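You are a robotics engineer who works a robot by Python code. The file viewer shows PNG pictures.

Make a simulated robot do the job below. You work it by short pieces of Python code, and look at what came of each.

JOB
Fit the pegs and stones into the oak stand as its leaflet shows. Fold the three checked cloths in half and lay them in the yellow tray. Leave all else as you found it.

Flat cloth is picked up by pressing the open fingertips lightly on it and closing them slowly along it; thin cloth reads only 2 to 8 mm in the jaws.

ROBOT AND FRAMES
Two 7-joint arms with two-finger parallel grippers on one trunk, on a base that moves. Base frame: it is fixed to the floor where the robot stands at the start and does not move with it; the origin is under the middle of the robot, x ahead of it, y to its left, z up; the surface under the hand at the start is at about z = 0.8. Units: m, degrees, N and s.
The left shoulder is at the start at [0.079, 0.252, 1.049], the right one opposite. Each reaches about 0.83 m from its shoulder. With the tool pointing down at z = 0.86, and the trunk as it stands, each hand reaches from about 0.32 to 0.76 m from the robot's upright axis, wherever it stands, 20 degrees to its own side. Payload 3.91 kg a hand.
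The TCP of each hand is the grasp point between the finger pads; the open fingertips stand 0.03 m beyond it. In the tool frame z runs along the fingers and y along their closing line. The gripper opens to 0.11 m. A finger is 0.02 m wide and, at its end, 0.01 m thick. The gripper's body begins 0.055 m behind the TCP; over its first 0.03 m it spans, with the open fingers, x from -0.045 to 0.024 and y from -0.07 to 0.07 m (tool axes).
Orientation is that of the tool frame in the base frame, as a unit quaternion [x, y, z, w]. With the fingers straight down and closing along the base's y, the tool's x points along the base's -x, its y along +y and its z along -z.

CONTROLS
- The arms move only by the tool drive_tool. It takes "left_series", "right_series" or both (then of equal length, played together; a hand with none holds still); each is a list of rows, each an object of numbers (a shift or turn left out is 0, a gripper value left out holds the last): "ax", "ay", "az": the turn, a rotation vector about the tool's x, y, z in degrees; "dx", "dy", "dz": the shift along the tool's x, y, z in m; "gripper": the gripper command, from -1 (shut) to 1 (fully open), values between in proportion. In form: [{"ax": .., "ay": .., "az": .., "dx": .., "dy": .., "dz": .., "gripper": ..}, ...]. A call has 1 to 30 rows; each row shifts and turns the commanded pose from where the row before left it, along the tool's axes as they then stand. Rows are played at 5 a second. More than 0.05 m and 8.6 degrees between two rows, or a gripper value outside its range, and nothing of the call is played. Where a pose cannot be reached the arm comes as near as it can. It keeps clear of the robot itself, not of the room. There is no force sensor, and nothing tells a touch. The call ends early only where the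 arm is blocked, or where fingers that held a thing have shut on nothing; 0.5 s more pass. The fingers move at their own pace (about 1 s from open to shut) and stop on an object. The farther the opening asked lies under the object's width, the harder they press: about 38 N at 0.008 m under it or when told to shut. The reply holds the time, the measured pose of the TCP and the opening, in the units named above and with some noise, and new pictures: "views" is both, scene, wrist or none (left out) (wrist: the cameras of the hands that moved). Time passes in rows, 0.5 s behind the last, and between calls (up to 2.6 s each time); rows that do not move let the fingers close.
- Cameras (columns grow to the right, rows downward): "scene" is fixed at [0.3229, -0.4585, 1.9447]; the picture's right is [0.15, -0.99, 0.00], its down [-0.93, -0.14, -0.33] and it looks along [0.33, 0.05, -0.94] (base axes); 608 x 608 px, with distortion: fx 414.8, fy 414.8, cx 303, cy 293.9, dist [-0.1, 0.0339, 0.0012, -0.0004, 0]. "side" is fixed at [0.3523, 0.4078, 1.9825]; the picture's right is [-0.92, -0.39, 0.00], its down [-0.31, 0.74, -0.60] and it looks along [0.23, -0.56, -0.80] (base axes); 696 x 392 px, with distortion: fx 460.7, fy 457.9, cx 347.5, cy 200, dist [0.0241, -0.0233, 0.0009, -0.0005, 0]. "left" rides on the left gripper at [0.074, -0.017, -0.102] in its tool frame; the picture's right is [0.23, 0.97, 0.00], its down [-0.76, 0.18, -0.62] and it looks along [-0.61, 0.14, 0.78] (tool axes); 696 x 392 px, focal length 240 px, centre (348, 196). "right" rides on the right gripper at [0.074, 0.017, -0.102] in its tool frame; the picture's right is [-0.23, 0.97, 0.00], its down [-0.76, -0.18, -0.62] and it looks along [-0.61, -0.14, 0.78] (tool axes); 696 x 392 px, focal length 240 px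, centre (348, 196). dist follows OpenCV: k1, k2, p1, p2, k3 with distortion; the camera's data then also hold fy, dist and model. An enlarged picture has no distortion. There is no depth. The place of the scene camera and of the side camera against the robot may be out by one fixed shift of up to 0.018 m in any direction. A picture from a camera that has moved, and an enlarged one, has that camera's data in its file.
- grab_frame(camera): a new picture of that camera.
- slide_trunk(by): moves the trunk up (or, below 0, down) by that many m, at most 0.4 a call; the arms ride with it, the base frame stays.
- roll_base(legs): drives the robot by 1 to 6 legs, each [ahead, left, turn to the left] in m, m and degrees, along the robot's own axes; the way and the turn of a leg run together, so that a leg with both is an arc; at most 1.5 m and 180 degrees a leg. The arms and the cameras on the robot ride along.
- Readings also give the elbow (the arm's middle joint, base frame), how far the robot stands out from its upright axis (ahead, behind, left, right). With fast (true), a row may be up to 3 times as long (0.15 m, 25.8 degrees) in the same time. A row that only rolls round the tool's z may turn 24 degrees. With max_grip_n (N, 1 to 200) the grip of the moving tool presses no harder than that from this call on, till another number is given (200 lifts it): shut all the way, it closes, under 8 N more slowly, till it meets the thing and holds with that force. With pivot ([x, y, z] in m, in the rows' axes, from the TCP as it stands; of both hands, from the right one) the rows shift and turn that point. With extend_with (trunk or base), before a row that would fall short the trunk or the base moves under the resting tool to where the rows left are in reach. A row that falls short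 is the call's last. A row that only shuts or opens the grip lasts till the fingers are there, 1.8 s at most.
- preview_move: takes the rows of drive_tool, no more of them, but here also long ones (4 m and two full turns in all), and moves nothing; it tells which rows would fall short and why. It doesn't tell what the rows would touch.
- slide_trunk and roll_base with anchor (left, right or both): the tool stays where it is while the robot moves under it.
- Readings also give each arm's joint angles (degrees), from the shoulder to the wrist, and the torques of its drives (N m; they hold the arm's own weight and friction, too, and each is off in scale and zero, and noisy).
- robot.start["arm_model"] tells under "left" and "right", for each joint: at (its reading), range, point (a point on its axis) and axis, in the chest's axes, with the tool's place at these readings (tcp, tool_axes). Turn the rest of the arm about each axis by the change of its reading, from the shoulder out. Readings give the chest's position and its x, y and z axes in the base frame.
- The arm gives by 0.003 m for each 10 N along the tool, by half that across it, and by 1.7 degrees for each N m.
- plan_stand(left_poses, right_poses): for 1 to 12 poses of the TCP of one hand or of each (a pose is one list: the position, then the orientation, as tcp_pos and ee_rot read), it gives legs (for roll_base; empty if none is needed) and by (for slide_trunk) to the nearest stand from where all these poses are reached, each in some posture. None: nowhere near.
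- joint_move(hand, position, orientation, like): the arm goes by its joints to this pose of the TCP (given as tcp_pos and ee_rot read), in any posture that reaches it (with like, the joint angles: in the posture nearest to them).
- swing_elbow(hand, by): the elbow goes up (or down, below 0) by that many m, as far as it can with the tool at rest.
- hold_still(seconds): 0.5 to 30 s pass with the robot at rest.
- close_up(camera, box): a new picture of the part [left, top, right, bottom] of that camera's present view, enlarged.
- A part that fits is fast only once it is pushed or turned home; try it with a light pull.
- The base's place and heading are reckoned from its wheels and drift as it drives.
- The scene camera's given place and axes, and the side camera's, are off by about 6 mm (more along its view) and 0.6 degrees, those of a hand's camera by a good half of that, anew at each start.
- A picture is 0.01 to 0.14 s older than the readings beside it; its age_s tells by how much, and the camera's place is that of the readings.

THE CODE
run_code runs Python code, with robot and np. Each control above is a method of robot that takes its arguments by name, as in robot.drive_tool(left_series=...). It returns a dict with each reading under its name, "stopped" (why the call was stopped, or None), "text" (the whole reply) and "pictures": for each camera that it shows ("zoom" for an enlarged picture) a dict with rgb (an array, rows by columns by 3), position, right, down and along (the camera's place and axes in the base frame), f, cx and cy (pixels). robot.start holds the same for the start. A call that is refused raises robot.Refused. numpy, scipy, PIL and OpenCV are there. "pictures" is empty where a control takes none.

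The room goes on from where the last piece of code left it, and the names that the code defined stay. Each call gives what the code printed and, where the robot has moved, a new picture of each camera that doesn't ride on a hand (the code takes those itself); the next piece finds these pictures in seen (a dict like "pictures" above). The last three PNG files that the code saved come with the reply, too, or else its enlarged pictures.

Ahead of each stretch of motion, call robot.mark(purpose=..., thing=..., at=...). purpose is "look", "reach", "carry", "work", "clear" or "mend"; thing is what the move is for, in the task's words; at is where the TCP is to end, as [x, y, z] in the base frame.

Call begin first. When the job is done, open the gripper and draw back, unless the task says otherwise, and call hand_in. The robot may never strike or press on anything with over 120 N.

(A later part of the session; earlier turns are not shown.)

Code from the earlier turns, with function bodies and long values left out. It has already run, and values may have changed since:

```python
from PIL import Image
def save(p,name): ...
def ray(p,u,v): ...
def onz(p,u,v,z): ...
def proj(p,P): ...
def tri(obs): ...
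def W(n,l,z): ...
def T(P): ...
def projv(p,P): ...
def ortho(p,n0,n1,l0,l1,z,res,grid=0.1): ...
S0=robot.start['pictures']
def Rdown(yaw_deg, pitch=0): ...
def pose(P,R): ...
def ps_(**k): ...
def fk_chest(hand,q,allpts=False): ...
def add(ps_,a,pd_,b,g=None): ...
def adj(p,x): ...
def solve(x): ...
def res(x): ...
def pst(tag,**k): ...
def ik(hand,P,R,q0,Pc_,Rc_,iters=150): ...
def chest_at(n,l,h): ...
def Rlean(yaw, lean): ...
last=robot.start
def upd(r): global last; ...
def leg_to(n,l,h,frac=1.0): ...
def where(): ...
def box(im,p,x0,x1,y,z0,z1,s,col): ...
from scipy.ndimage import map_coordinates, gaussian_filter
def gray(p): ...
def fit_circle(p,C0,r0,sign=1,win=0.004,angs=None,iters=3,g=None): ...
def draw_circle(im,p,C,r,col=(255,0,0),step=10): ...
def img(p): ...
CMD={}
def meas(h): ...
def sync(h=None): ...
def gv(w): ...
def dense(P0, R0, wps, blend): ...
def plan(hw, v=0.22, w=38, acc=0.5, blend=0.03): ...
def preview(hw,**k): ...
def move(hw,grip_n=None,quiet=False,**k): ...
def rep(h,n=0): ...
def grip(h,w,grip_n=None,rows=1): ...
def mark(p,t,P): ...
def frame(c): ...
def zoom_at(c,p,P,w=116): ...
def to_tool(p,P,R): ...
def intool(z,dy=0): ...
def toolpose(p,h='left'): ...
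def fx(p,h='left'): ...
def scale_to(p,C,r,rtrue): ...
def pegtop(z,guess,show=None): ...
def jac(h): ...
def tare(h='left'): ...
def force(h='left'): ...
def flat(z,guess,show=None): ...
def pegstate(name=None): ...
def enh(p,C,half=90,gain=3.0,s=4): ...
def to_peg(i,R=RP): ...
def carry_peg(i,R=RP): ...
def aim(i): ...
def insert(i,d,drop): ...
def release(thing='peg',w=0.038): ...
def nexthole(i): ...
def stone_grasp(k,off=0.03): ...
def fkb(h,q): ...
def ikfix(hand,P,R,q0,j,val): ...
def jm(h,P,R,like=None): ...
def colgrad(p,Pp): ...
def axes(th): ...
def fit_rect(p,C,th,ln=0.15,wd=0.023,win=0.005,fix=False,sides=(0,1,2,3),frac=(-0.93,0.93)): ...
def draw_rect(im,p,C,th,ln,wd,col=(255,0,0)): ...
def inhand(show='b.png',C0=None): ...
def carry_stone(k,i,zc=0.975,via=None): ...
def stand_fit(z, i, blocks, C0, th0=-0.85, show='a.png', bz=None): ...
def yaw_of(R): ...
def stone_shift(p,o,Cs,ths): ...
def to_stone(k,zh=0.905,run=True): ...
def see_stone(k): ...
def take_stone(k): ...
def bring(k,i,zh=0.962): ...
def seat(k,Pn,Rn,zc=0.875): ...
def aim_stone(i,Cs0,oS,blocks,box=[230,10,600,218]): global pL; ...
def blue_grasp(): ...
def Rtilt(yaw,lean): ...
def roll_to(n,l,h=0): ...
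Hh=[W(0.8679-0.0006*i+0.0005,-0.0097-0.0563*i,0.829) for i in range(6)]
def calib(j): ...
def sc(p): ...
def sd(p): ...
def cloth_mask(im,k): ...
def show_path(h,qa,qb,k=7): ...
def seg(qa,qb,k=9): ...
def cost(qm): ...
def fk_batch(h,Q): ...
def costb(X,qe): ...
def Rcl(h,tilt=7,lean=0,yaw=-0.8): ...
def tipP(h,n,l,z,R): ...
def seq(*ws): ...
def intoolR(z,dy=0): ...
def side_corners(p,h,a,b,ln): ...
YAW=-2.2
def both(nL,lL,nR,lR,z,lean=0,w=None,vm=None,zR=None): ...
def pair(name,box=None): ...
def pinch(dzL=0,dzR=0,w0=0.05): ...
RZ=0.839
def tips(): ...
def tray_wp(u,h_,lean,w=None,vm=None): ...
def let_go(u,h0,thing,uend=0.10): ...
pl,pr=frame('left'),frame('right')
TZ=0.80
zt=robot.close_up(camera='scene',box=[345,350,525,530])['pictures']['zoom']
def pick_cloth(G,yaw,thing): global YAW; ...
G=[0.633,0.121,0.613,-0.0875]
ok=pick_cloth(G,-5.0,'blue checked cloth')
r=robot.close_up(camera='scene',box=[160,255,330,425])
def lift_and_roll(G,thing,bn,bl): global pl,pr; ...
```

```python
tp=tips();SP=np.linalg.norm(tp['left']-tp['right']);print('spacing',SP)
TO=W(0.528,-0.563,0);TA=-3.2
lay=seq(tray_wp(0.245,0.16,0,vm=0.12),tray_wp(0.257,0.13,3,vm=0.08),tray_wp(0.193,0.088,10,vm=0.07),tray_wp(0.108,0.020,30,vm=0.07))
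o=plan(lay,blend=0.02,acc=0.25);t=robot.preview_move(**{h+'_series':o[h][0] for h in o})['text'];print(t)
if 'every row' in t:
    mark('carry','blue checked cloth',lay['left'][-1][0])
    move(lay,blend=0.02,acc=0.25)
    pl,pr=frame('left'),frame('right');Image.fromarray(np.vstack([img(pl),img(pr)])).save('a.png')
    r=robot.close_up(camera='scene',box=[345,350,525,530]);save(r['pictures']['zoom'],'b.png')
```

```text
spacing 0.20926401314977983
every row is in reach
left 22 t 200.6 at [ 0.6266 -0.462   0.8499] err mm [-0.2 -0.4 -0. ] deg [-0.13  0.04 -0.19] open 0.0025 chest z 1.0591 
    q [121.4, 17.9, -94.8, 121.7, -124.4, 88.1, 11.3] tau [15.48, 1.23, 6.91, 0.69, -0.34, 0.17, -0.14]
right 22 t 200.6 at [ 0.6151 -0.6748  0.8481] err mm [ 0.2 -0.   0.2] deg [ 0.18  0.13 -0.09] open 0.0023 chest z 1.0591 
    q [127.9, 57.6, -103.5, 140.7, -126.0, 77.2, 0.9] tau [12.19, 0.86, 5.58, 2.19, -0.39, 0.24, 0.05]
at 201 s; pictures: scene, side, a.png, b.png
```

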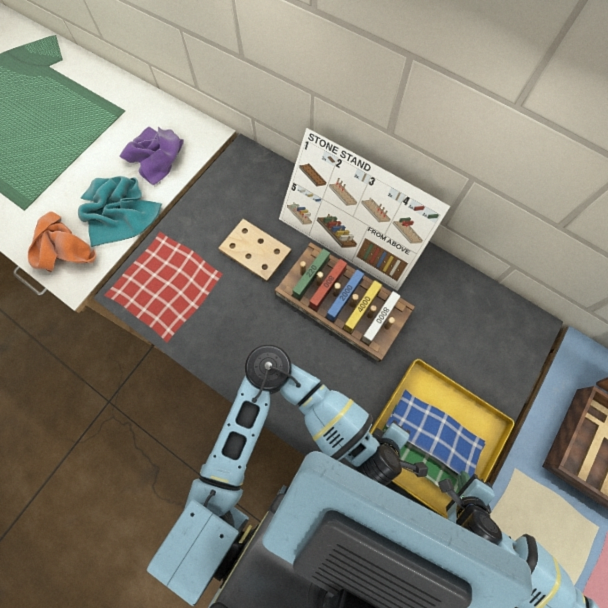

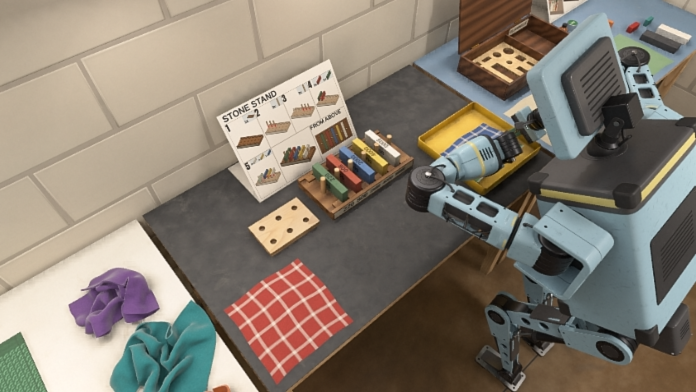

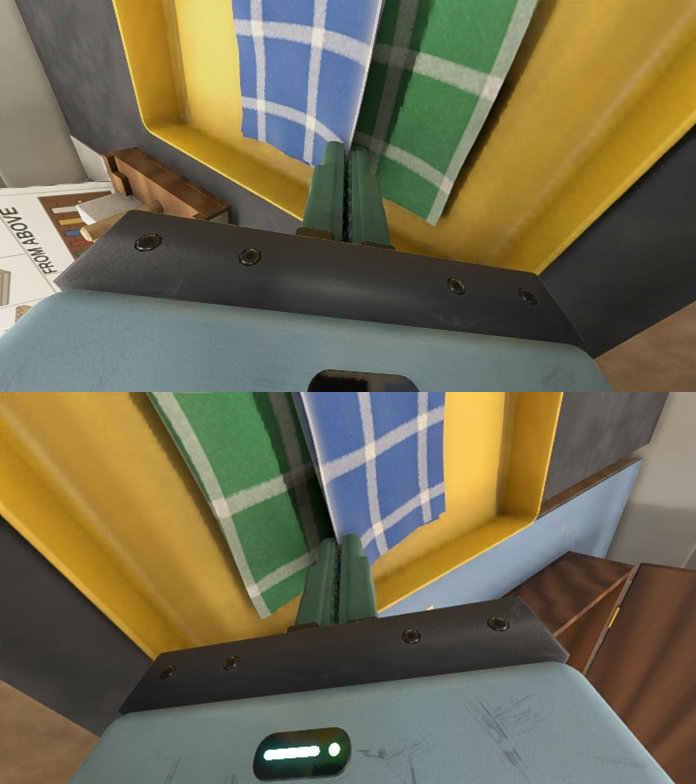

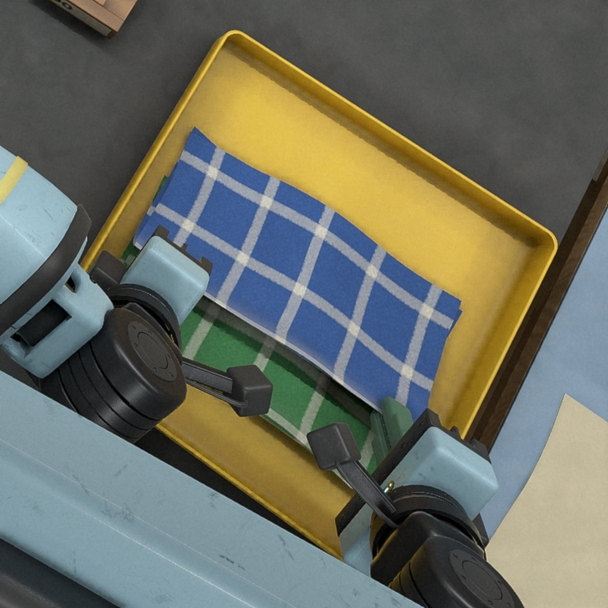

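```python
let_go(0.108,0.020,'blue checked cloth',uend=0.15)
for uv in[(550,165),(580,160),(645,150),(330,62),(362,65)]: print('floor thing',T(onz(S0['left'],*uv,0.0)))
print('handle',T(onz(sc(S0['scene']),28,292,0.72)))
Image.fromarray(np.hstack([ortho(sc(S0['scene']),-0.1,0.7,-0.2,1.0,0.0,0.002,0.1),ortho(sd(S0['side']),-0.1,0.7,-0.2,1.0,0.0,0.002,0.1)])).save('c.png')
```

```text
every row is in reach
left 0 t 201.2 at [ 0.627  -0.4616  0.8498] err mm [ 0.2  0.  -0.1] deg [-0.04  0.09 -0.18] open 0.0203 chest z 1.0591 
    q [121.3, 17.9, -94.8, 121.7, -124.4, 88.1, 11.2] tau [16.42, 0.0, 7.76, 0.84, -0.55, 0.04, 0.02]
right 0 t 201.2 at [ 0.6155 -0.6749  0.848 ] err mm [ 0.6 -0.1  0.1] deg [-0.11  0.12  0.  ] open 0.0203 chest z 1.0591 
    q [127.8, 57.5, -103.6, 140.7, -126.1, 77.4, 0.8] tau [12.07, 1.05, 5.94, 2.42, -0.39, -0.1, 0.06]
left 9 t 203.7 at [ 0.6838 -0.4652  0.9385] err mm [ 0.1 -0.3 -0.4] deg [-0.13 -0.09 -0.17] open 0.0507 chest z 1.0599 
    q [126.8, 13.2, -81.3, 88.7, -85.4, 95.6, -17.1] tau [18.93, 0.52, 7.92, 0.8, 0.05, -0.25, -0.03]
right 9 t 203.7 at [ 0.6723 -0.6783  0.9371] err mm [ 0.5 -0.4  0.2] deg [ 0.12  0.08 -0.01] open 0.0505 chest z 1.0599 
    q [137.3, 47.4, -94.9, 107.3, -77.2, 89.0, -27.2] tau [15.66, 0.45, 6.95, 1.23, -0.05, -0.17, 0.09]
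floor thing [0.1626 1.6232 0.    ]
floor thing [0.0479 1.7153 0.    ]
floor thing [-0.1876  1.9113  0.    ]
floor thing [0.5153 0.4026 0.    ]
floor thing [0.4401 0.513  0.    ]
handle [0.3546 0.7154 0.72  ]
at 204 s; pictures: scene, side, a.png, b.png, c.png
```

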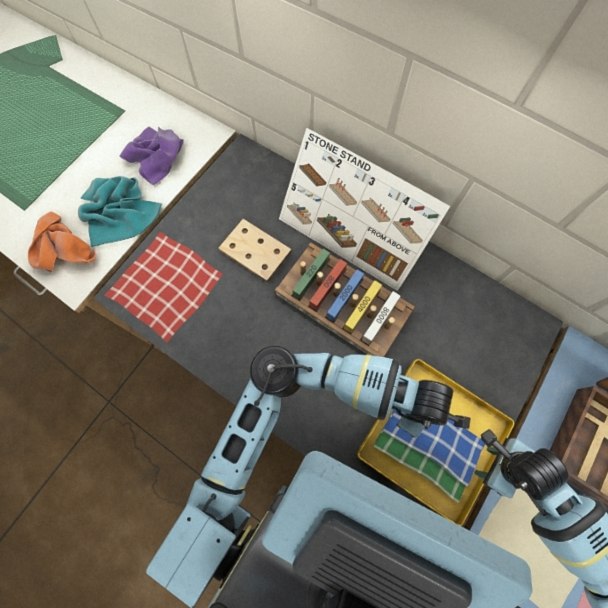

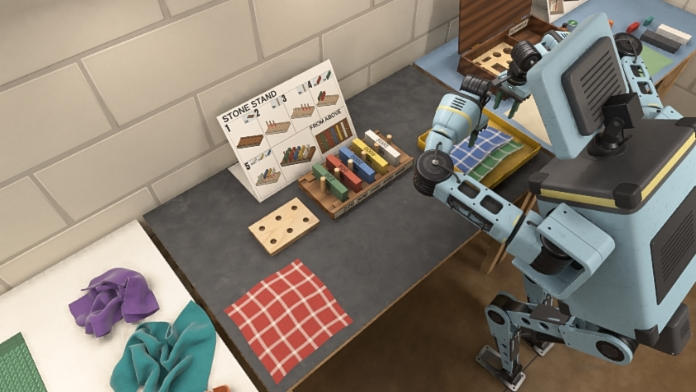

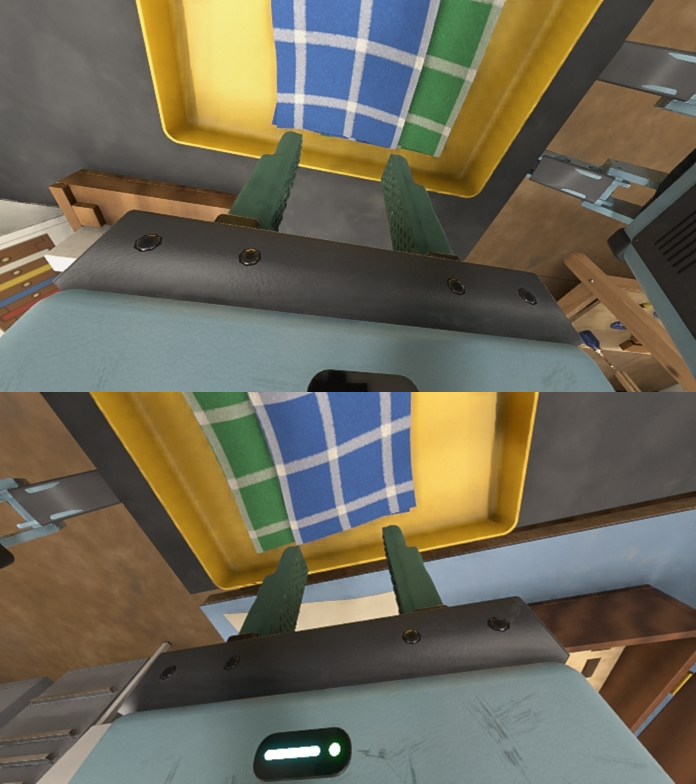

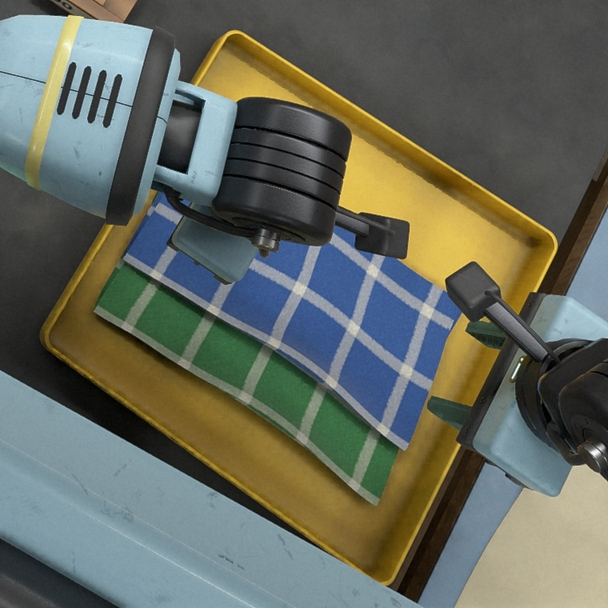

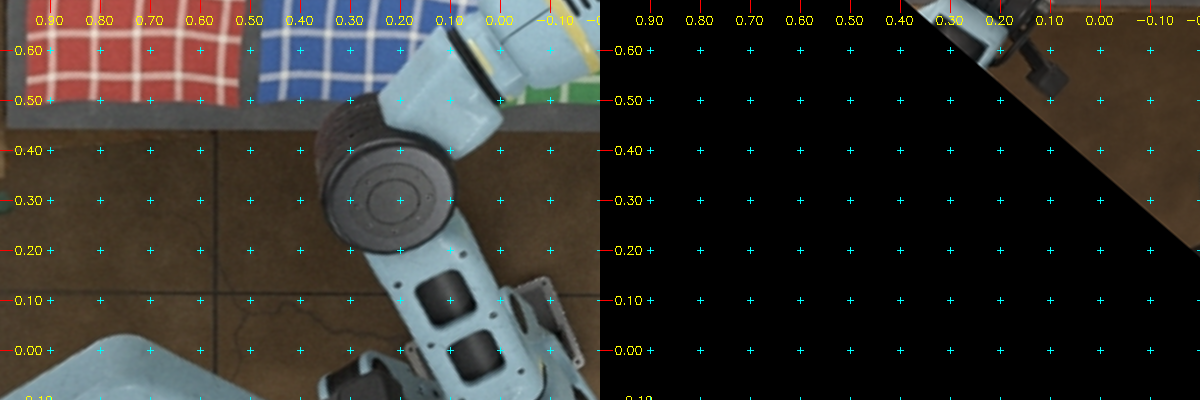

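```python
mark('reach','red checked cloth',W(0.64,0.395,0.83))
r=roll_to(0.135,0.402,0.2);sync()
pl,pr=frame('left'),frame('right');Image.fromarray(np.vstack([img(pl),img(pr)])).save('a.png')
Image.fromarray(np.hstack([ortho(fx(pl),0.48,0.80,0.28,0.46,TZ,0.0004,0.02),ortho(fx(pr,'right'),0.48,0.80,0.12,0.30,TZ,0.0004,0.02)])).save('b.png')
zt=robot.close_up(camera='scene',box=[345,350,525,530])['pictures']['zoom']
Image.fromarray(ortho(sc(zt),0.5,0.86,-0.72,-0.36,0.805,0.0005,0.02)).save('c.png')
```

```text
stopped None
t 211.7 base [0.1358 0.3961] -0.4 chest z 1.0601
  left [0.644  0.3929 0.9385] open 0.0507 q [126.8, 13.3, -81.4, 88.8, -85.4, 95.6, -17.0] elbow [0.545  0.6944 1.075 ]
  right [0.6319 0.1799 0.937 ] open 0.0505 q [137.3, 47.4, -94.9, 107.4, -77.3, 89.0, -27.2] elbow [ 0.4492 -0.0816  1.1069]
  cmd err left [ 2.3  2.6 -0.4]
  cmd err right [3.6 2.6 0.1]
at 212 s; pictures: scene, side, a.png, b.png, c.png
```

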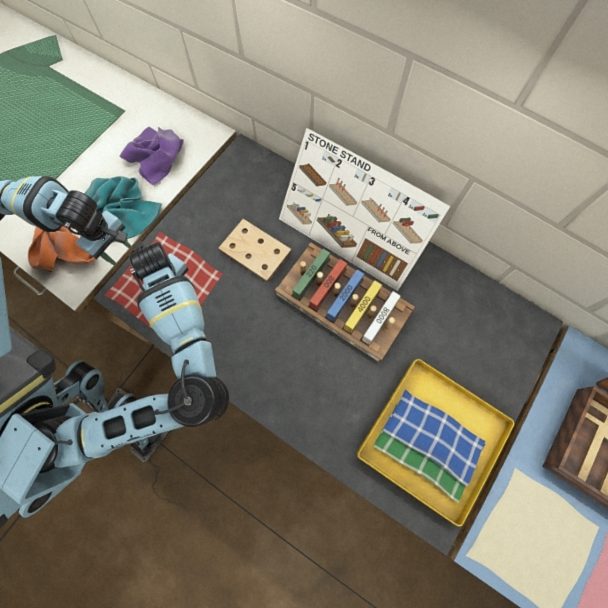

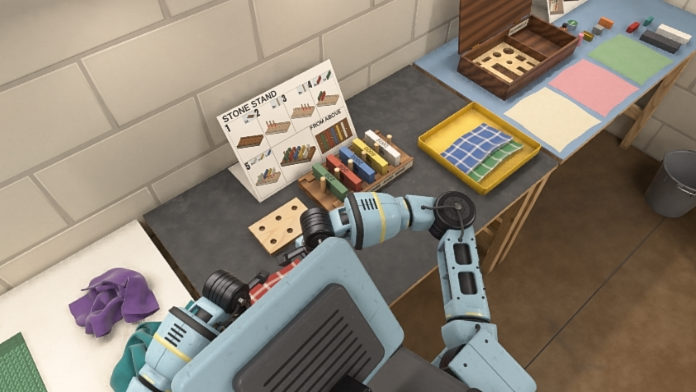

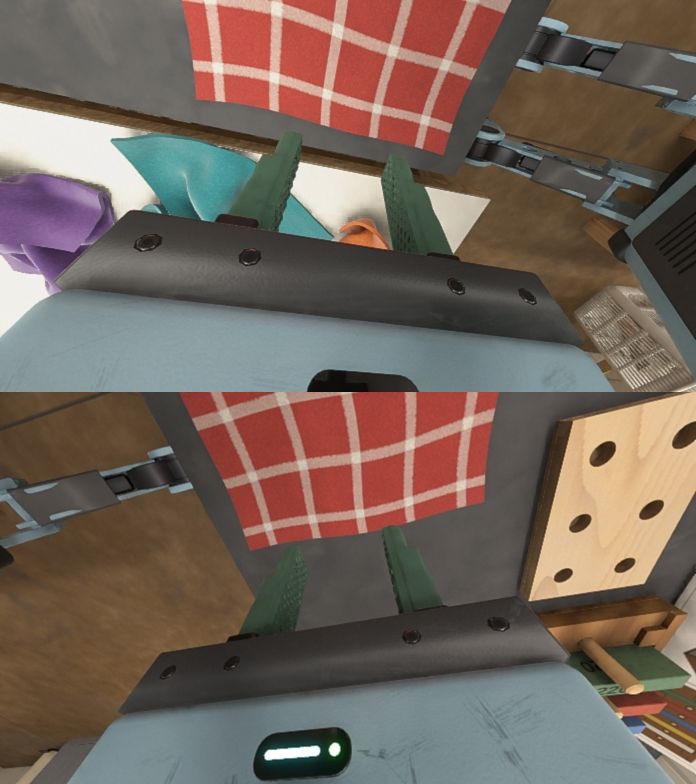

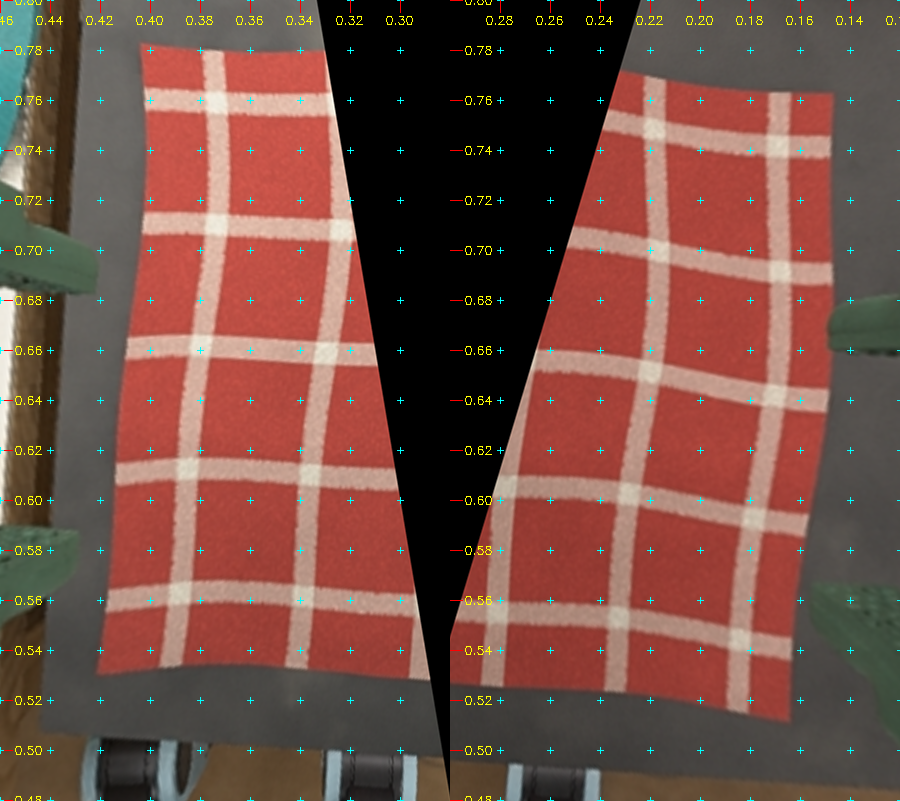

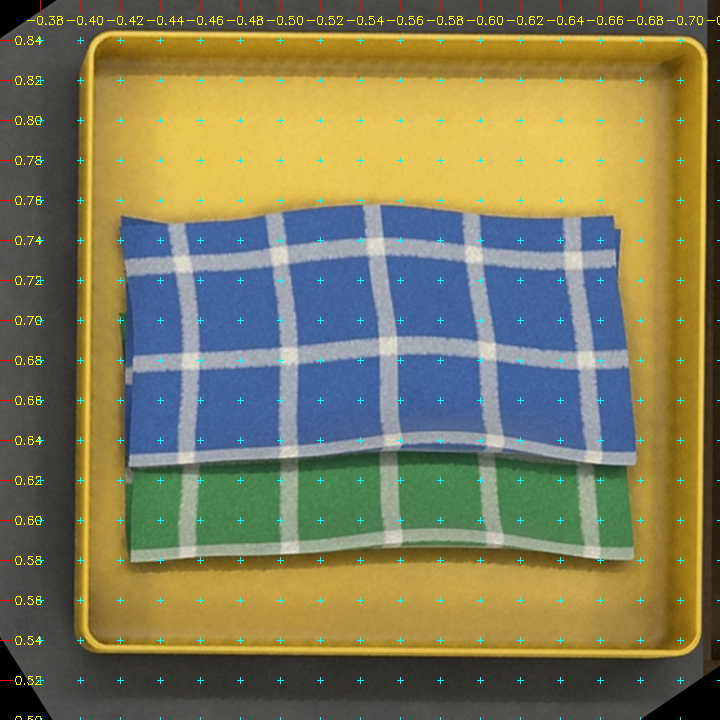

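```python
G=[0.657,0.3835,0.6385,0.175]
ok=pick_cloth(G,-4.4,'red checked cloth');print(ok)
```

```text
left 9 t 214.4 at [0.6566 0.3861 0.8316] err mm [-0.5  0.5  2.7] deg [ 0.02 -0.15  0.21] open 0.0483 chest z 1.0602 
    q [117.5, 11.9, -87.6, 86.0, -94.3, 87.1, -19.9] tau [16.96, 0.01, 5.28, 1.5, -0.13, -0.32, -0.04]
right 9 t 214.4 at [0.6385 0.1734 0.8294] err mm [0.1 0.5 2.2] deg [0.09 0.22 0.01] open 0.0498 chest z 1.0602 
    q [127.1, 47.9, -100.6, 107.1, -87.6, 78.6, -27.4] tau [14.43, 0.48, 5.62, 1.73, -0.03, -0.18, 0.0]
lag [np.float64(0.0026730784922052164), np.float64(0.0021730784922052715)] [-0.1 -1.3 -5.9] [-0.1  0.4 -3.8]
stopped None
left 0 t 218.7 at [0.6566 0.3862 0.8316] err mm [-0.6  0.6  2.7] deg [-0.25 -0.18 -0.3 ] open 0.0025 chest z 1.0602 
    q [117.5, 12.0, -87.5, 86.1, -94.3, 87.0, -20.5] tau [16.18, 1.03, 6.11, 1.12, -0.09, 0.01, -0.03]
right 0 t 218.7 at [0.6387 0.1738 0.8296] err mm [0.4 0.9 2.4] deg [ 0.12 -0.29 -0.16] open 0.0023 chest z 1.0602 
    q [127.0, 48.1, -100.4, 107.4, -87.9, 78.3, -27.2] tau [13.58, 0.74, 4.73, 2.3, 0.24, 0.35, 0.07]
True
at 219 s; pictures: scene, side, a.png
```

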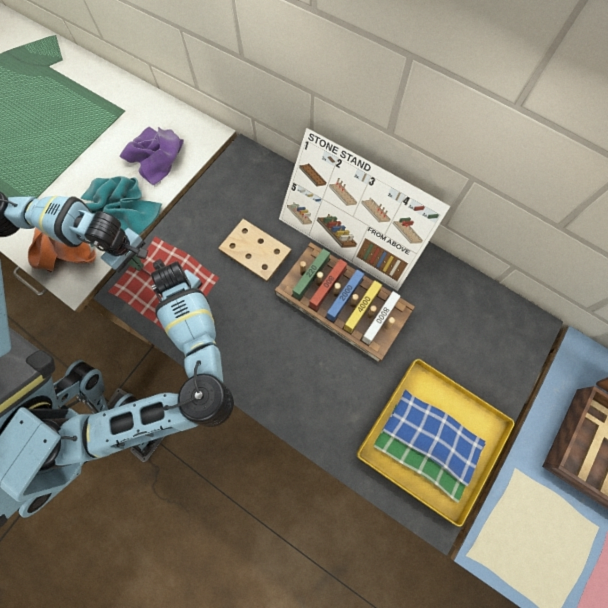

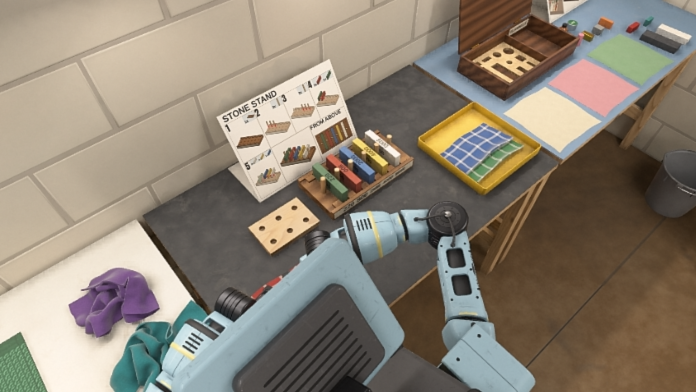

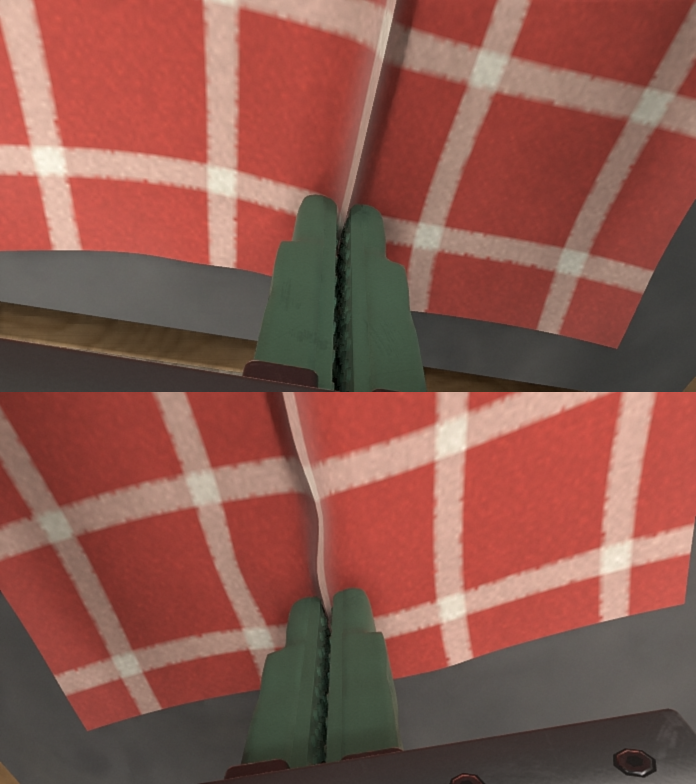

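```python
lift_and_roll(G,'red checked cloth',0.195,-0.465)
```

```text
left 9 t 221.0 at [0.6569 0.3854 1.0046] err mm [-0.2 -0.1 -0.3] deg [ 0.05 -0.01 -0.06] open 0.0025 chest z 1.0597 
    q [132.6, 9.4, -77.7, 79.9, -81.4, 101.5, -21.3] tau [18.66, 1.38, 6.95, 0.35, -0.03, -0.03, -0.04]
right 9 t 221.0 at [0.6383 0.174  1.0052] err mm [-0.   1.   0.3] deg [ 0.2   0.02 -0.15] open 0.0023 chest z 1.0597 
    q [142.3, 46.1, -90.4, 101.8, -71.9, 96.7, -28.5] tau [15.92, -0.32, 6.61, 0.4, -0.09, 0.04, 0.06]
stopped None
t 229.3 base [ 0.1853 -0.4566] -0.4 chest z 1.0598
  left [ 0.7099 -0.4706  1.0047] open 0.0025 q [132.6, 9.4, -77.7, 79.8, -81.4, 101.4, -21.4] elbow [ 0.5949 -0.1832  1.1099]
  right [ 0.6903 -0.6828  1.0045] open 0.0023 q [142.2, 46.2, -90.4, 101.8, -72.0, 96.6, -28.6] elbow [ 0.4992 -0.9315  1.131 ]
  cmd err left [ 3.3 -3.5 -0.2]
  cmd err right [ 2.5 -3.  -0.4]
at 229 s; pictures: scene, side, a.png, b.png
```

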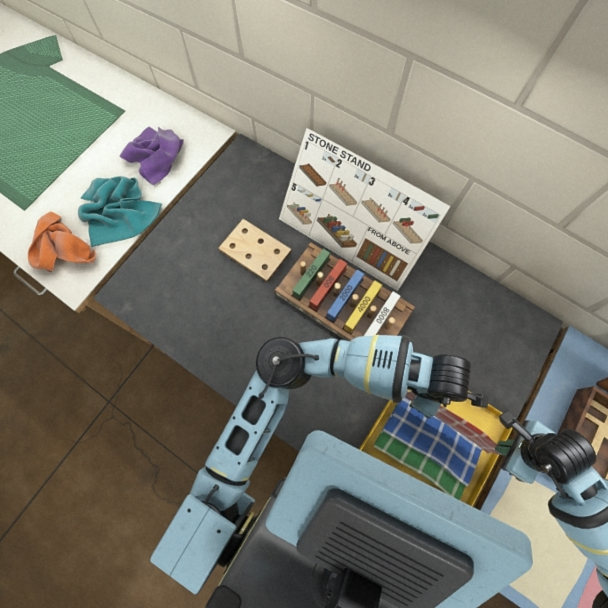

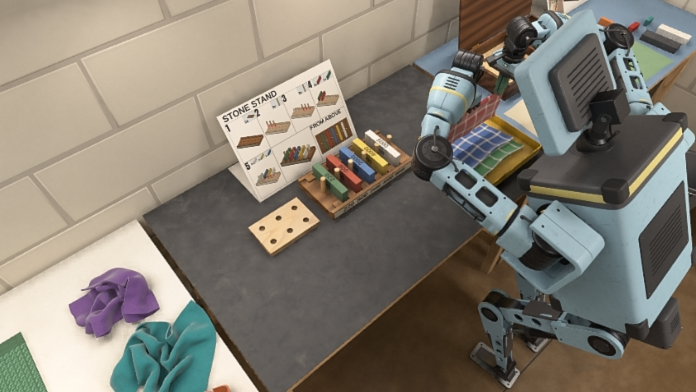

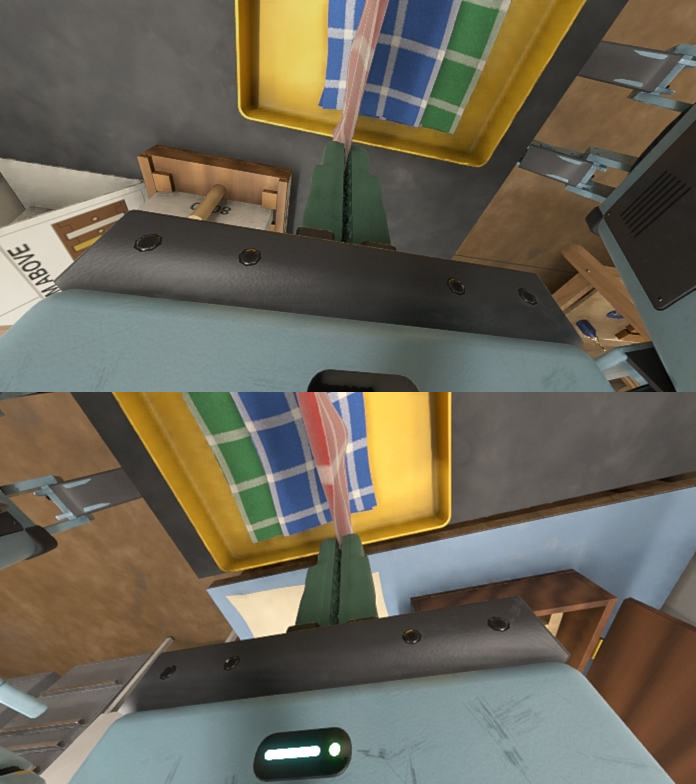

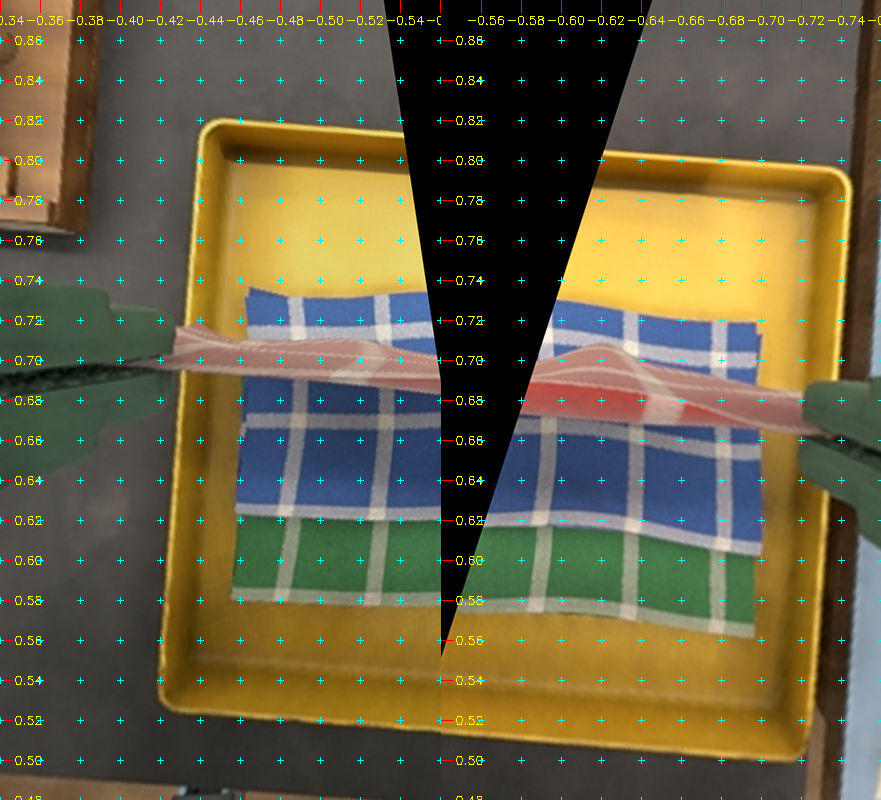

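```python
tp=tips();SP=np.linalg.norm(tp['left']-tp['right']);print('spacing',SP)
TO=W(0.5128,-0.570,0);TA=-4.5
lay=seq(tray_wp(0.275,0.16,0,vm=0.10),tray_wp(0.286,0.122,3,vm=0.07),tray_wp(0.236,0.090,10,vm=0.07),tray_wp(0.154,0.024,30,vm=0.07))
o=plan(lay,blend=0.02,acc=0.25);t=robot.preview_move(**{h+'_series':o[h][0] for h in o})['text'];print(t)
if 'every row' in t:
    mark('carry','red checked cloth',lay['left'][-1][0])
    move(lay,blend=0.02,acc=0.25)
    pl,pr=frame('left'),frame('right');Image.fromarray(np.vstack([img(pl),img(pr)])).save('a.png')
    r=robot.close_up(camera='scene',box=[345,350,525,530]);save(r['pictures']['zoom'],'b.png')
```

```text
spacing 0.2088416291401287
every row is in reach
left 21 t 234.1 at [ 0.6598 -0.4748  0.8536] err mm [ 0.  -0.  -0.3] deg [-0.12  0.26 -0.05] open 0.0023 chest z 1.0583 
    q [122.4, 15.8, -94.7, 116.4, -123.0, 85.6, 7.8] tau [15.68, 0.44, 7.62, 0.48, -0.47, 0.22, -0.08]
right 21 t 234.1 at [ 0.643  -0.6865  0.8521] err mm [-0.1  0.6  0.2] deg [-0.03 -0.03 -0.05] open 0.0023 chest z 1.0583 
    q [128.3, 59.5, -102.7, 138.0, -124.5, 75.9, -2.7] tau [12.12, 0.82, 5.66, 2.34, -0.56, 0.24, 0.1]
at 234 s; pictures: scene, side, a.png, b.png
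```

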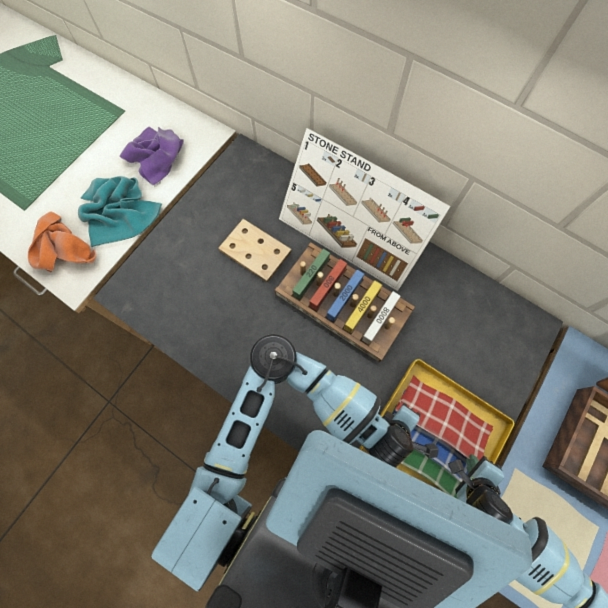

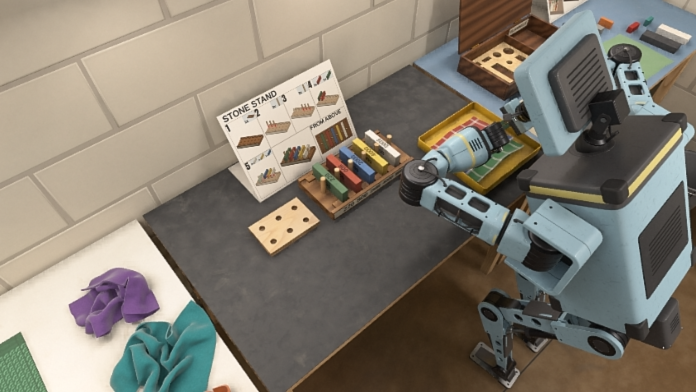

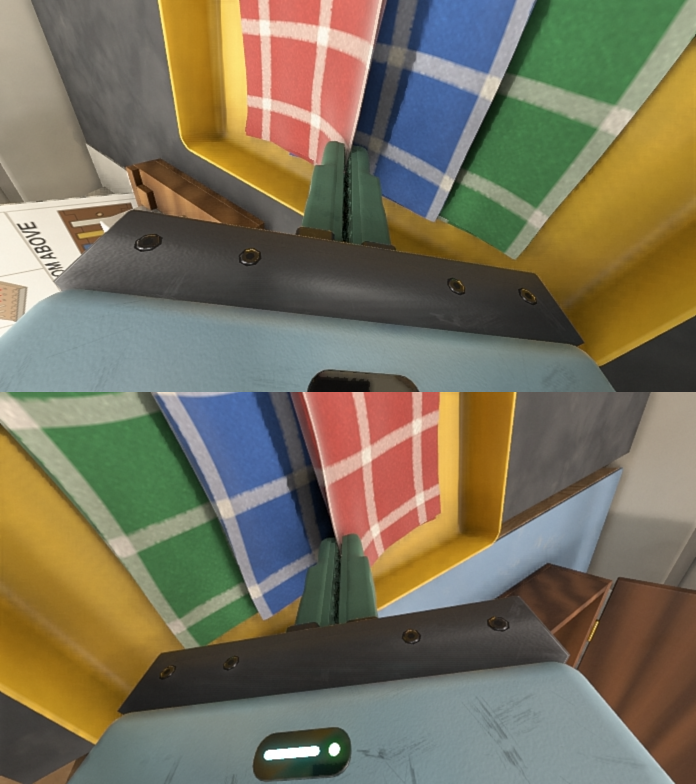

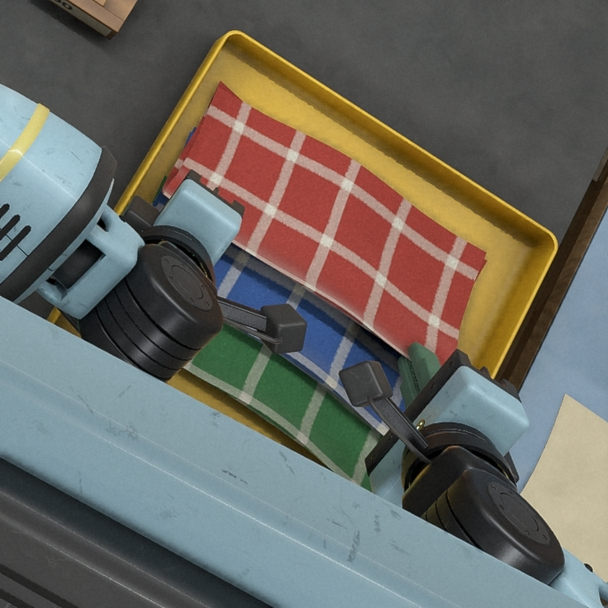

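```python
w1=tray_wp(0.154-0.014,0.024+0.036,28,vm=0.06);w2=tray_wp(0.15,0.12,8,w=0.05);w3=tray_wp(0.11,0.20,0,w=0.11)
a,b=axes(TA)
w3={'left':(w3['left'][0]+a*0.17,)+w3['left'][1:],'right':(w3['right'][0]-a*0.07,)+w3['right'][1:]}
up=seq(w1,w2,w3)
o=plan(up,blend=0.03);t=robot.preview_move(**{h+'_series':o[h][0] for h in o})['text'];print(t)
if 'every row' in t:
    mark('clear','red checked cloth',up['left'][-1][0])
    grip(['left','right'],0.02)
    move(up,blend=0.03)
zt=robot.close_up(camera='scene',box=[345,350,525,530])['pictures']['zoom'];save(zt,'a.png')
r=robot.close_up(camera='side',box=[405,90,555,200]);save(r['pictures']['zoom'],'b.png')
pl,pr=frame('left'),frame('right');Image.fromarray(np.vstack([img(pl),img(pr)])).save('c.png')
```

```text
every row is in reach
left 0 t 234.6 at [ 0.6599 -0.4745  0.8547] err mm [0.1 0.2 0.8] deg [-0.12  0.26 -0.05] open 0.0203 chest z 1.0583 
    q [122.5, 15.9, -94.6, 116.4, -122.8, 85.7, 7.8] tau [16.61, 0.7, 7.96, 1.68, -0.54, -0.08, -0.05]
right 0 t 234.6 at [ 0.643  -0.6867  0.8521] err mm [-0.1  0.4  0.2] deg [-0.03 -0.03 -0.05] open 0.0201 chest z 1.0583 
    q [128.2, 59.5, -102.7, 138.0, -124.5, 75.9, -2.8] tau [12.15, 0.75, 5.99, 2.56, -0.48, -0.06, 0.09]
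left 12 t 237.5 at [ 0.6447 -0.3025  1.0338] err mm [ 0.5  0.5 -0.1] deg [-0.05 -0.07 -0.21] open 0.1096 chest z 1.0599 
    q [138.2, 39.7, -77.8, 108.3, -70.0, 102.8, -21.2] tau [15.66, -0.52, 7.32, -1.01, -0.06, -0.04, 0.01]
right 12 t 237.5 at [ 0.6085 -0.7541  1.0321] err mm [-0.1  0.5  0.2] deg [-0.21  0.05 -0.06] open 0.11 chest z 1.0599 
    q [147.9, 62.9, -87.8, 116.3, -66.6, 102.9, -28.8] tau [12.34, -2.36, 6.05, -0.01, 0.13, 0.02, 0.1]
at 237 s; pictures: scene, side, a.png, b.png, c.png
```

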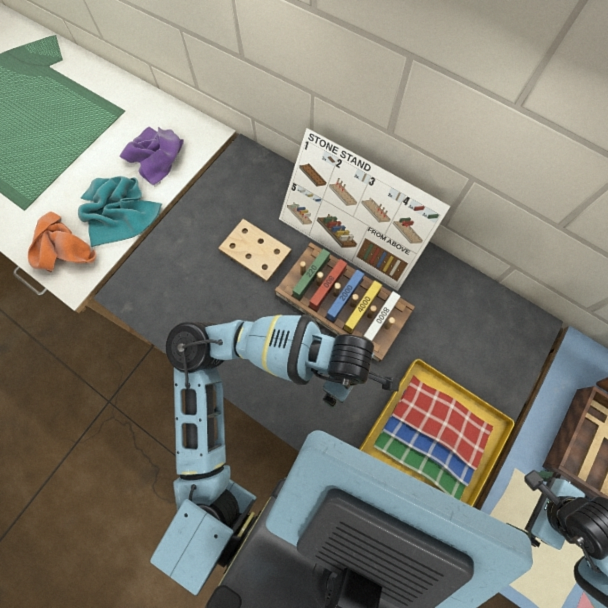

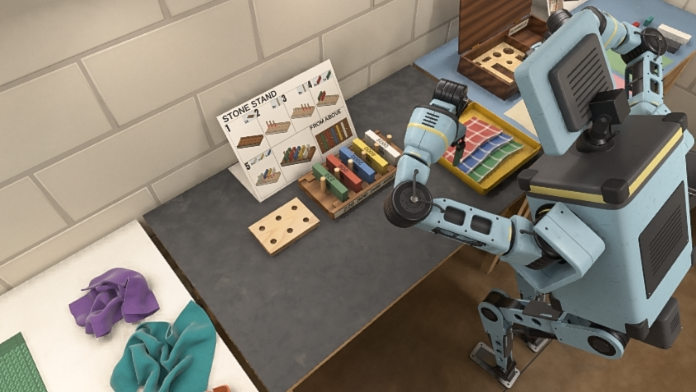

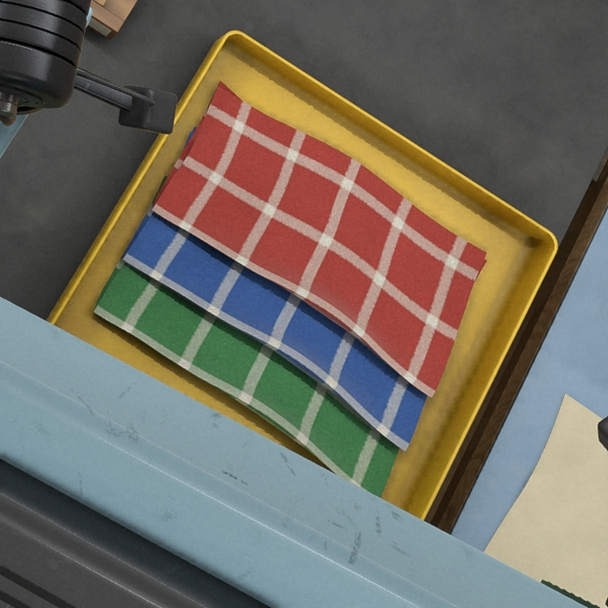

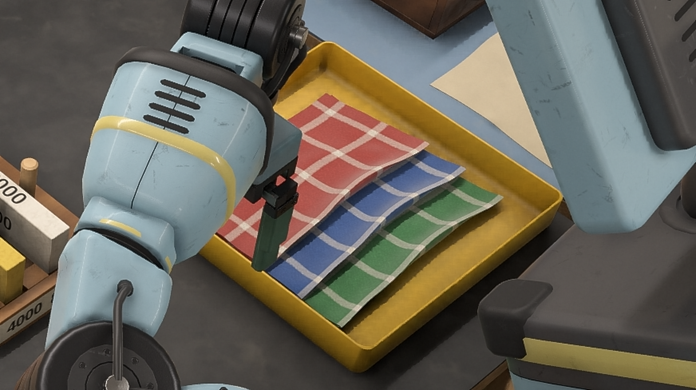

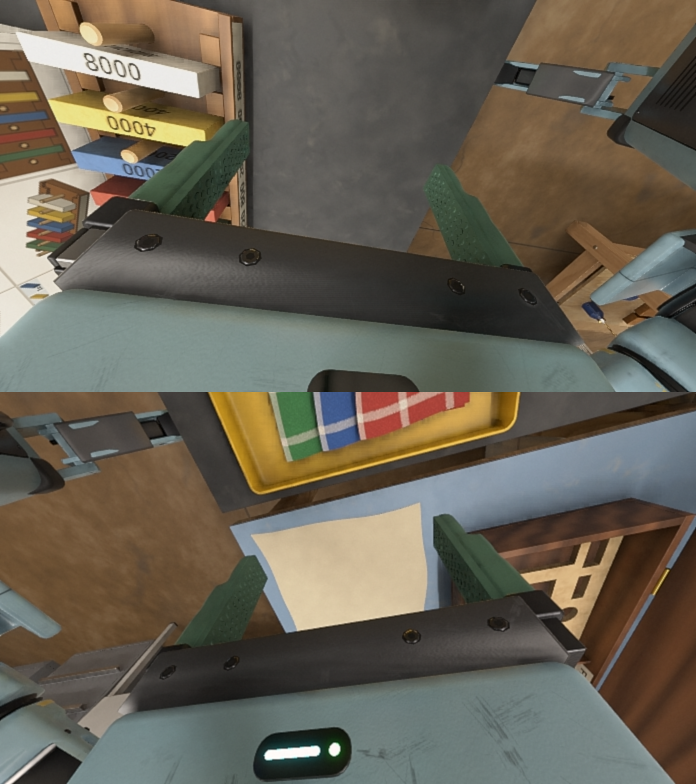

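```python
zd2=robot.close_up(camera='side',box=[440,115,540,185])['pictures']['zoom'];save(zd2,'b.png')
zd1=r['pictures']['zoom']
for nm,a,b in[('green fold L',(94,313),(341,327)),('blue fold L',(122,259),(302,298)),('blue fold R',(406,449),(465,169)),('red fold R',(433,396),(429,145)),('red free R',(486,252),(329,94)),('blue fold mid',(274,343),(384,218)),('green fold mid',(246,396),(421,249)),('red fold mid',(302,294),(347,192))]:
    P_,e=tri([(sc(zt),*a),(sd(zd1),*b)]);print(nm,T(P_),e)
z1_=robot.close_up(camera='scene',box=[265,225,425,385])['pictures']['zoom'];z2_=robot.close_up(camera='side',box=[280,115,440,222])['pictures']['zoom']
im1,im2=img(z1_),img(z2_)
for i in range(5):
    C=W(0.8675-0.0002*i,-0.0385-0.0562*i,0.8795)
    draw_rect(im1,sc(z1_),C,-90.9,0.1475,0.023,(255,0,255));draw_rect(im2,sd(z2_),C,-90.9,0.1475,0.023,(255,0,255))
for P_ in Hh: draw_circle(im1,sc(z1_),np.r_[P_[:2],0.897],0.006,(0,255,255),30);draw_circle(im2,sd(z2_),np.r_[P_[:2],0.897],0.006,(0,255,255),30)
Hh_=max(im1.shape[0],im2.shape[0]);Image.fromarray(np.hstack([im1,np.pad(im2,((0,Hh_-im2.shape[0]),(0,0),(0,0)))])).save('a.png')
now=frame('scene');df=np.abs(gaussian_filter(now['rgb'].astype(float),(1,1,0))-gaussian_filter(S0['scene']['rgb'].astype(float),(1,1,0))).max(2)
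Image.fromarray(np.clip(df*4,0,255).astype(np.uint8)).save('c.png')
```

```text
green fold L [ 0.578  -0.4254  0.8121] [0.0, 0.0]
blue fold L [ 0.6248 -0.4231  0.8146] [0.0009, 0.0009]
blue fold R [ 0.6263 -0.673   0.8203] [0.0016, 0.0016]
red fold R [ 0.6716 -0.6738  0.8198] [0.0018, 0.0018]
red free R [ 0.7934 -0.6656  0.8105] [0.003, 0.003]
blue fold mid [ 0.635  -0.5518  0.8268] [0.0022, 0.0022]
green fold mid [ 0.5898 -0.5545  0.8178] [0.0024, 0.0024]
red fold mid [ 0.6802 -0.5526  0.8269] [0.0013, 0.0013]
at 237 s; pictures: b.png, a.png, c.png
```

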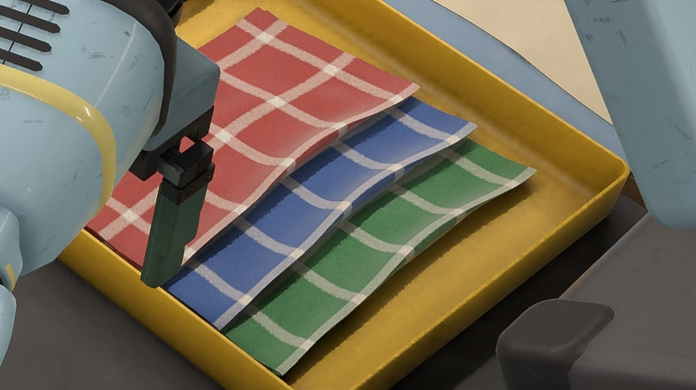

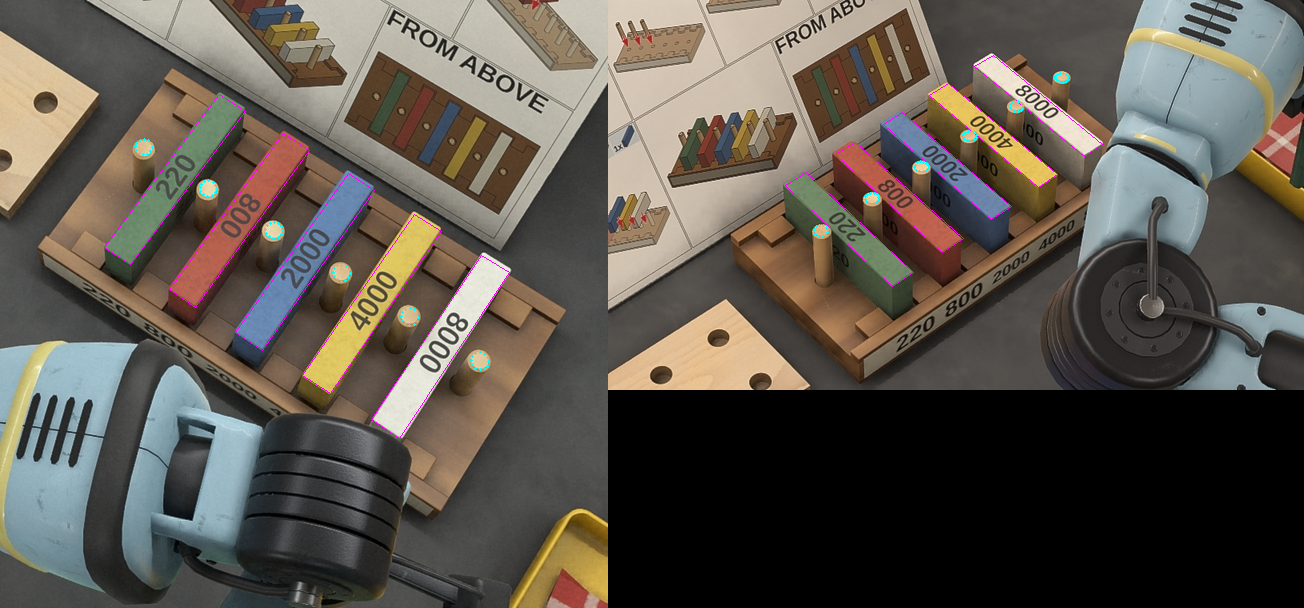

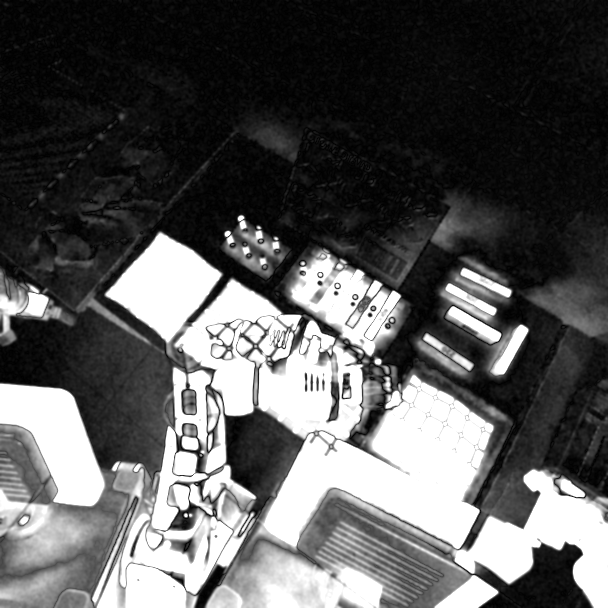

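Request:
hand_in()

```text
Handed in.
```

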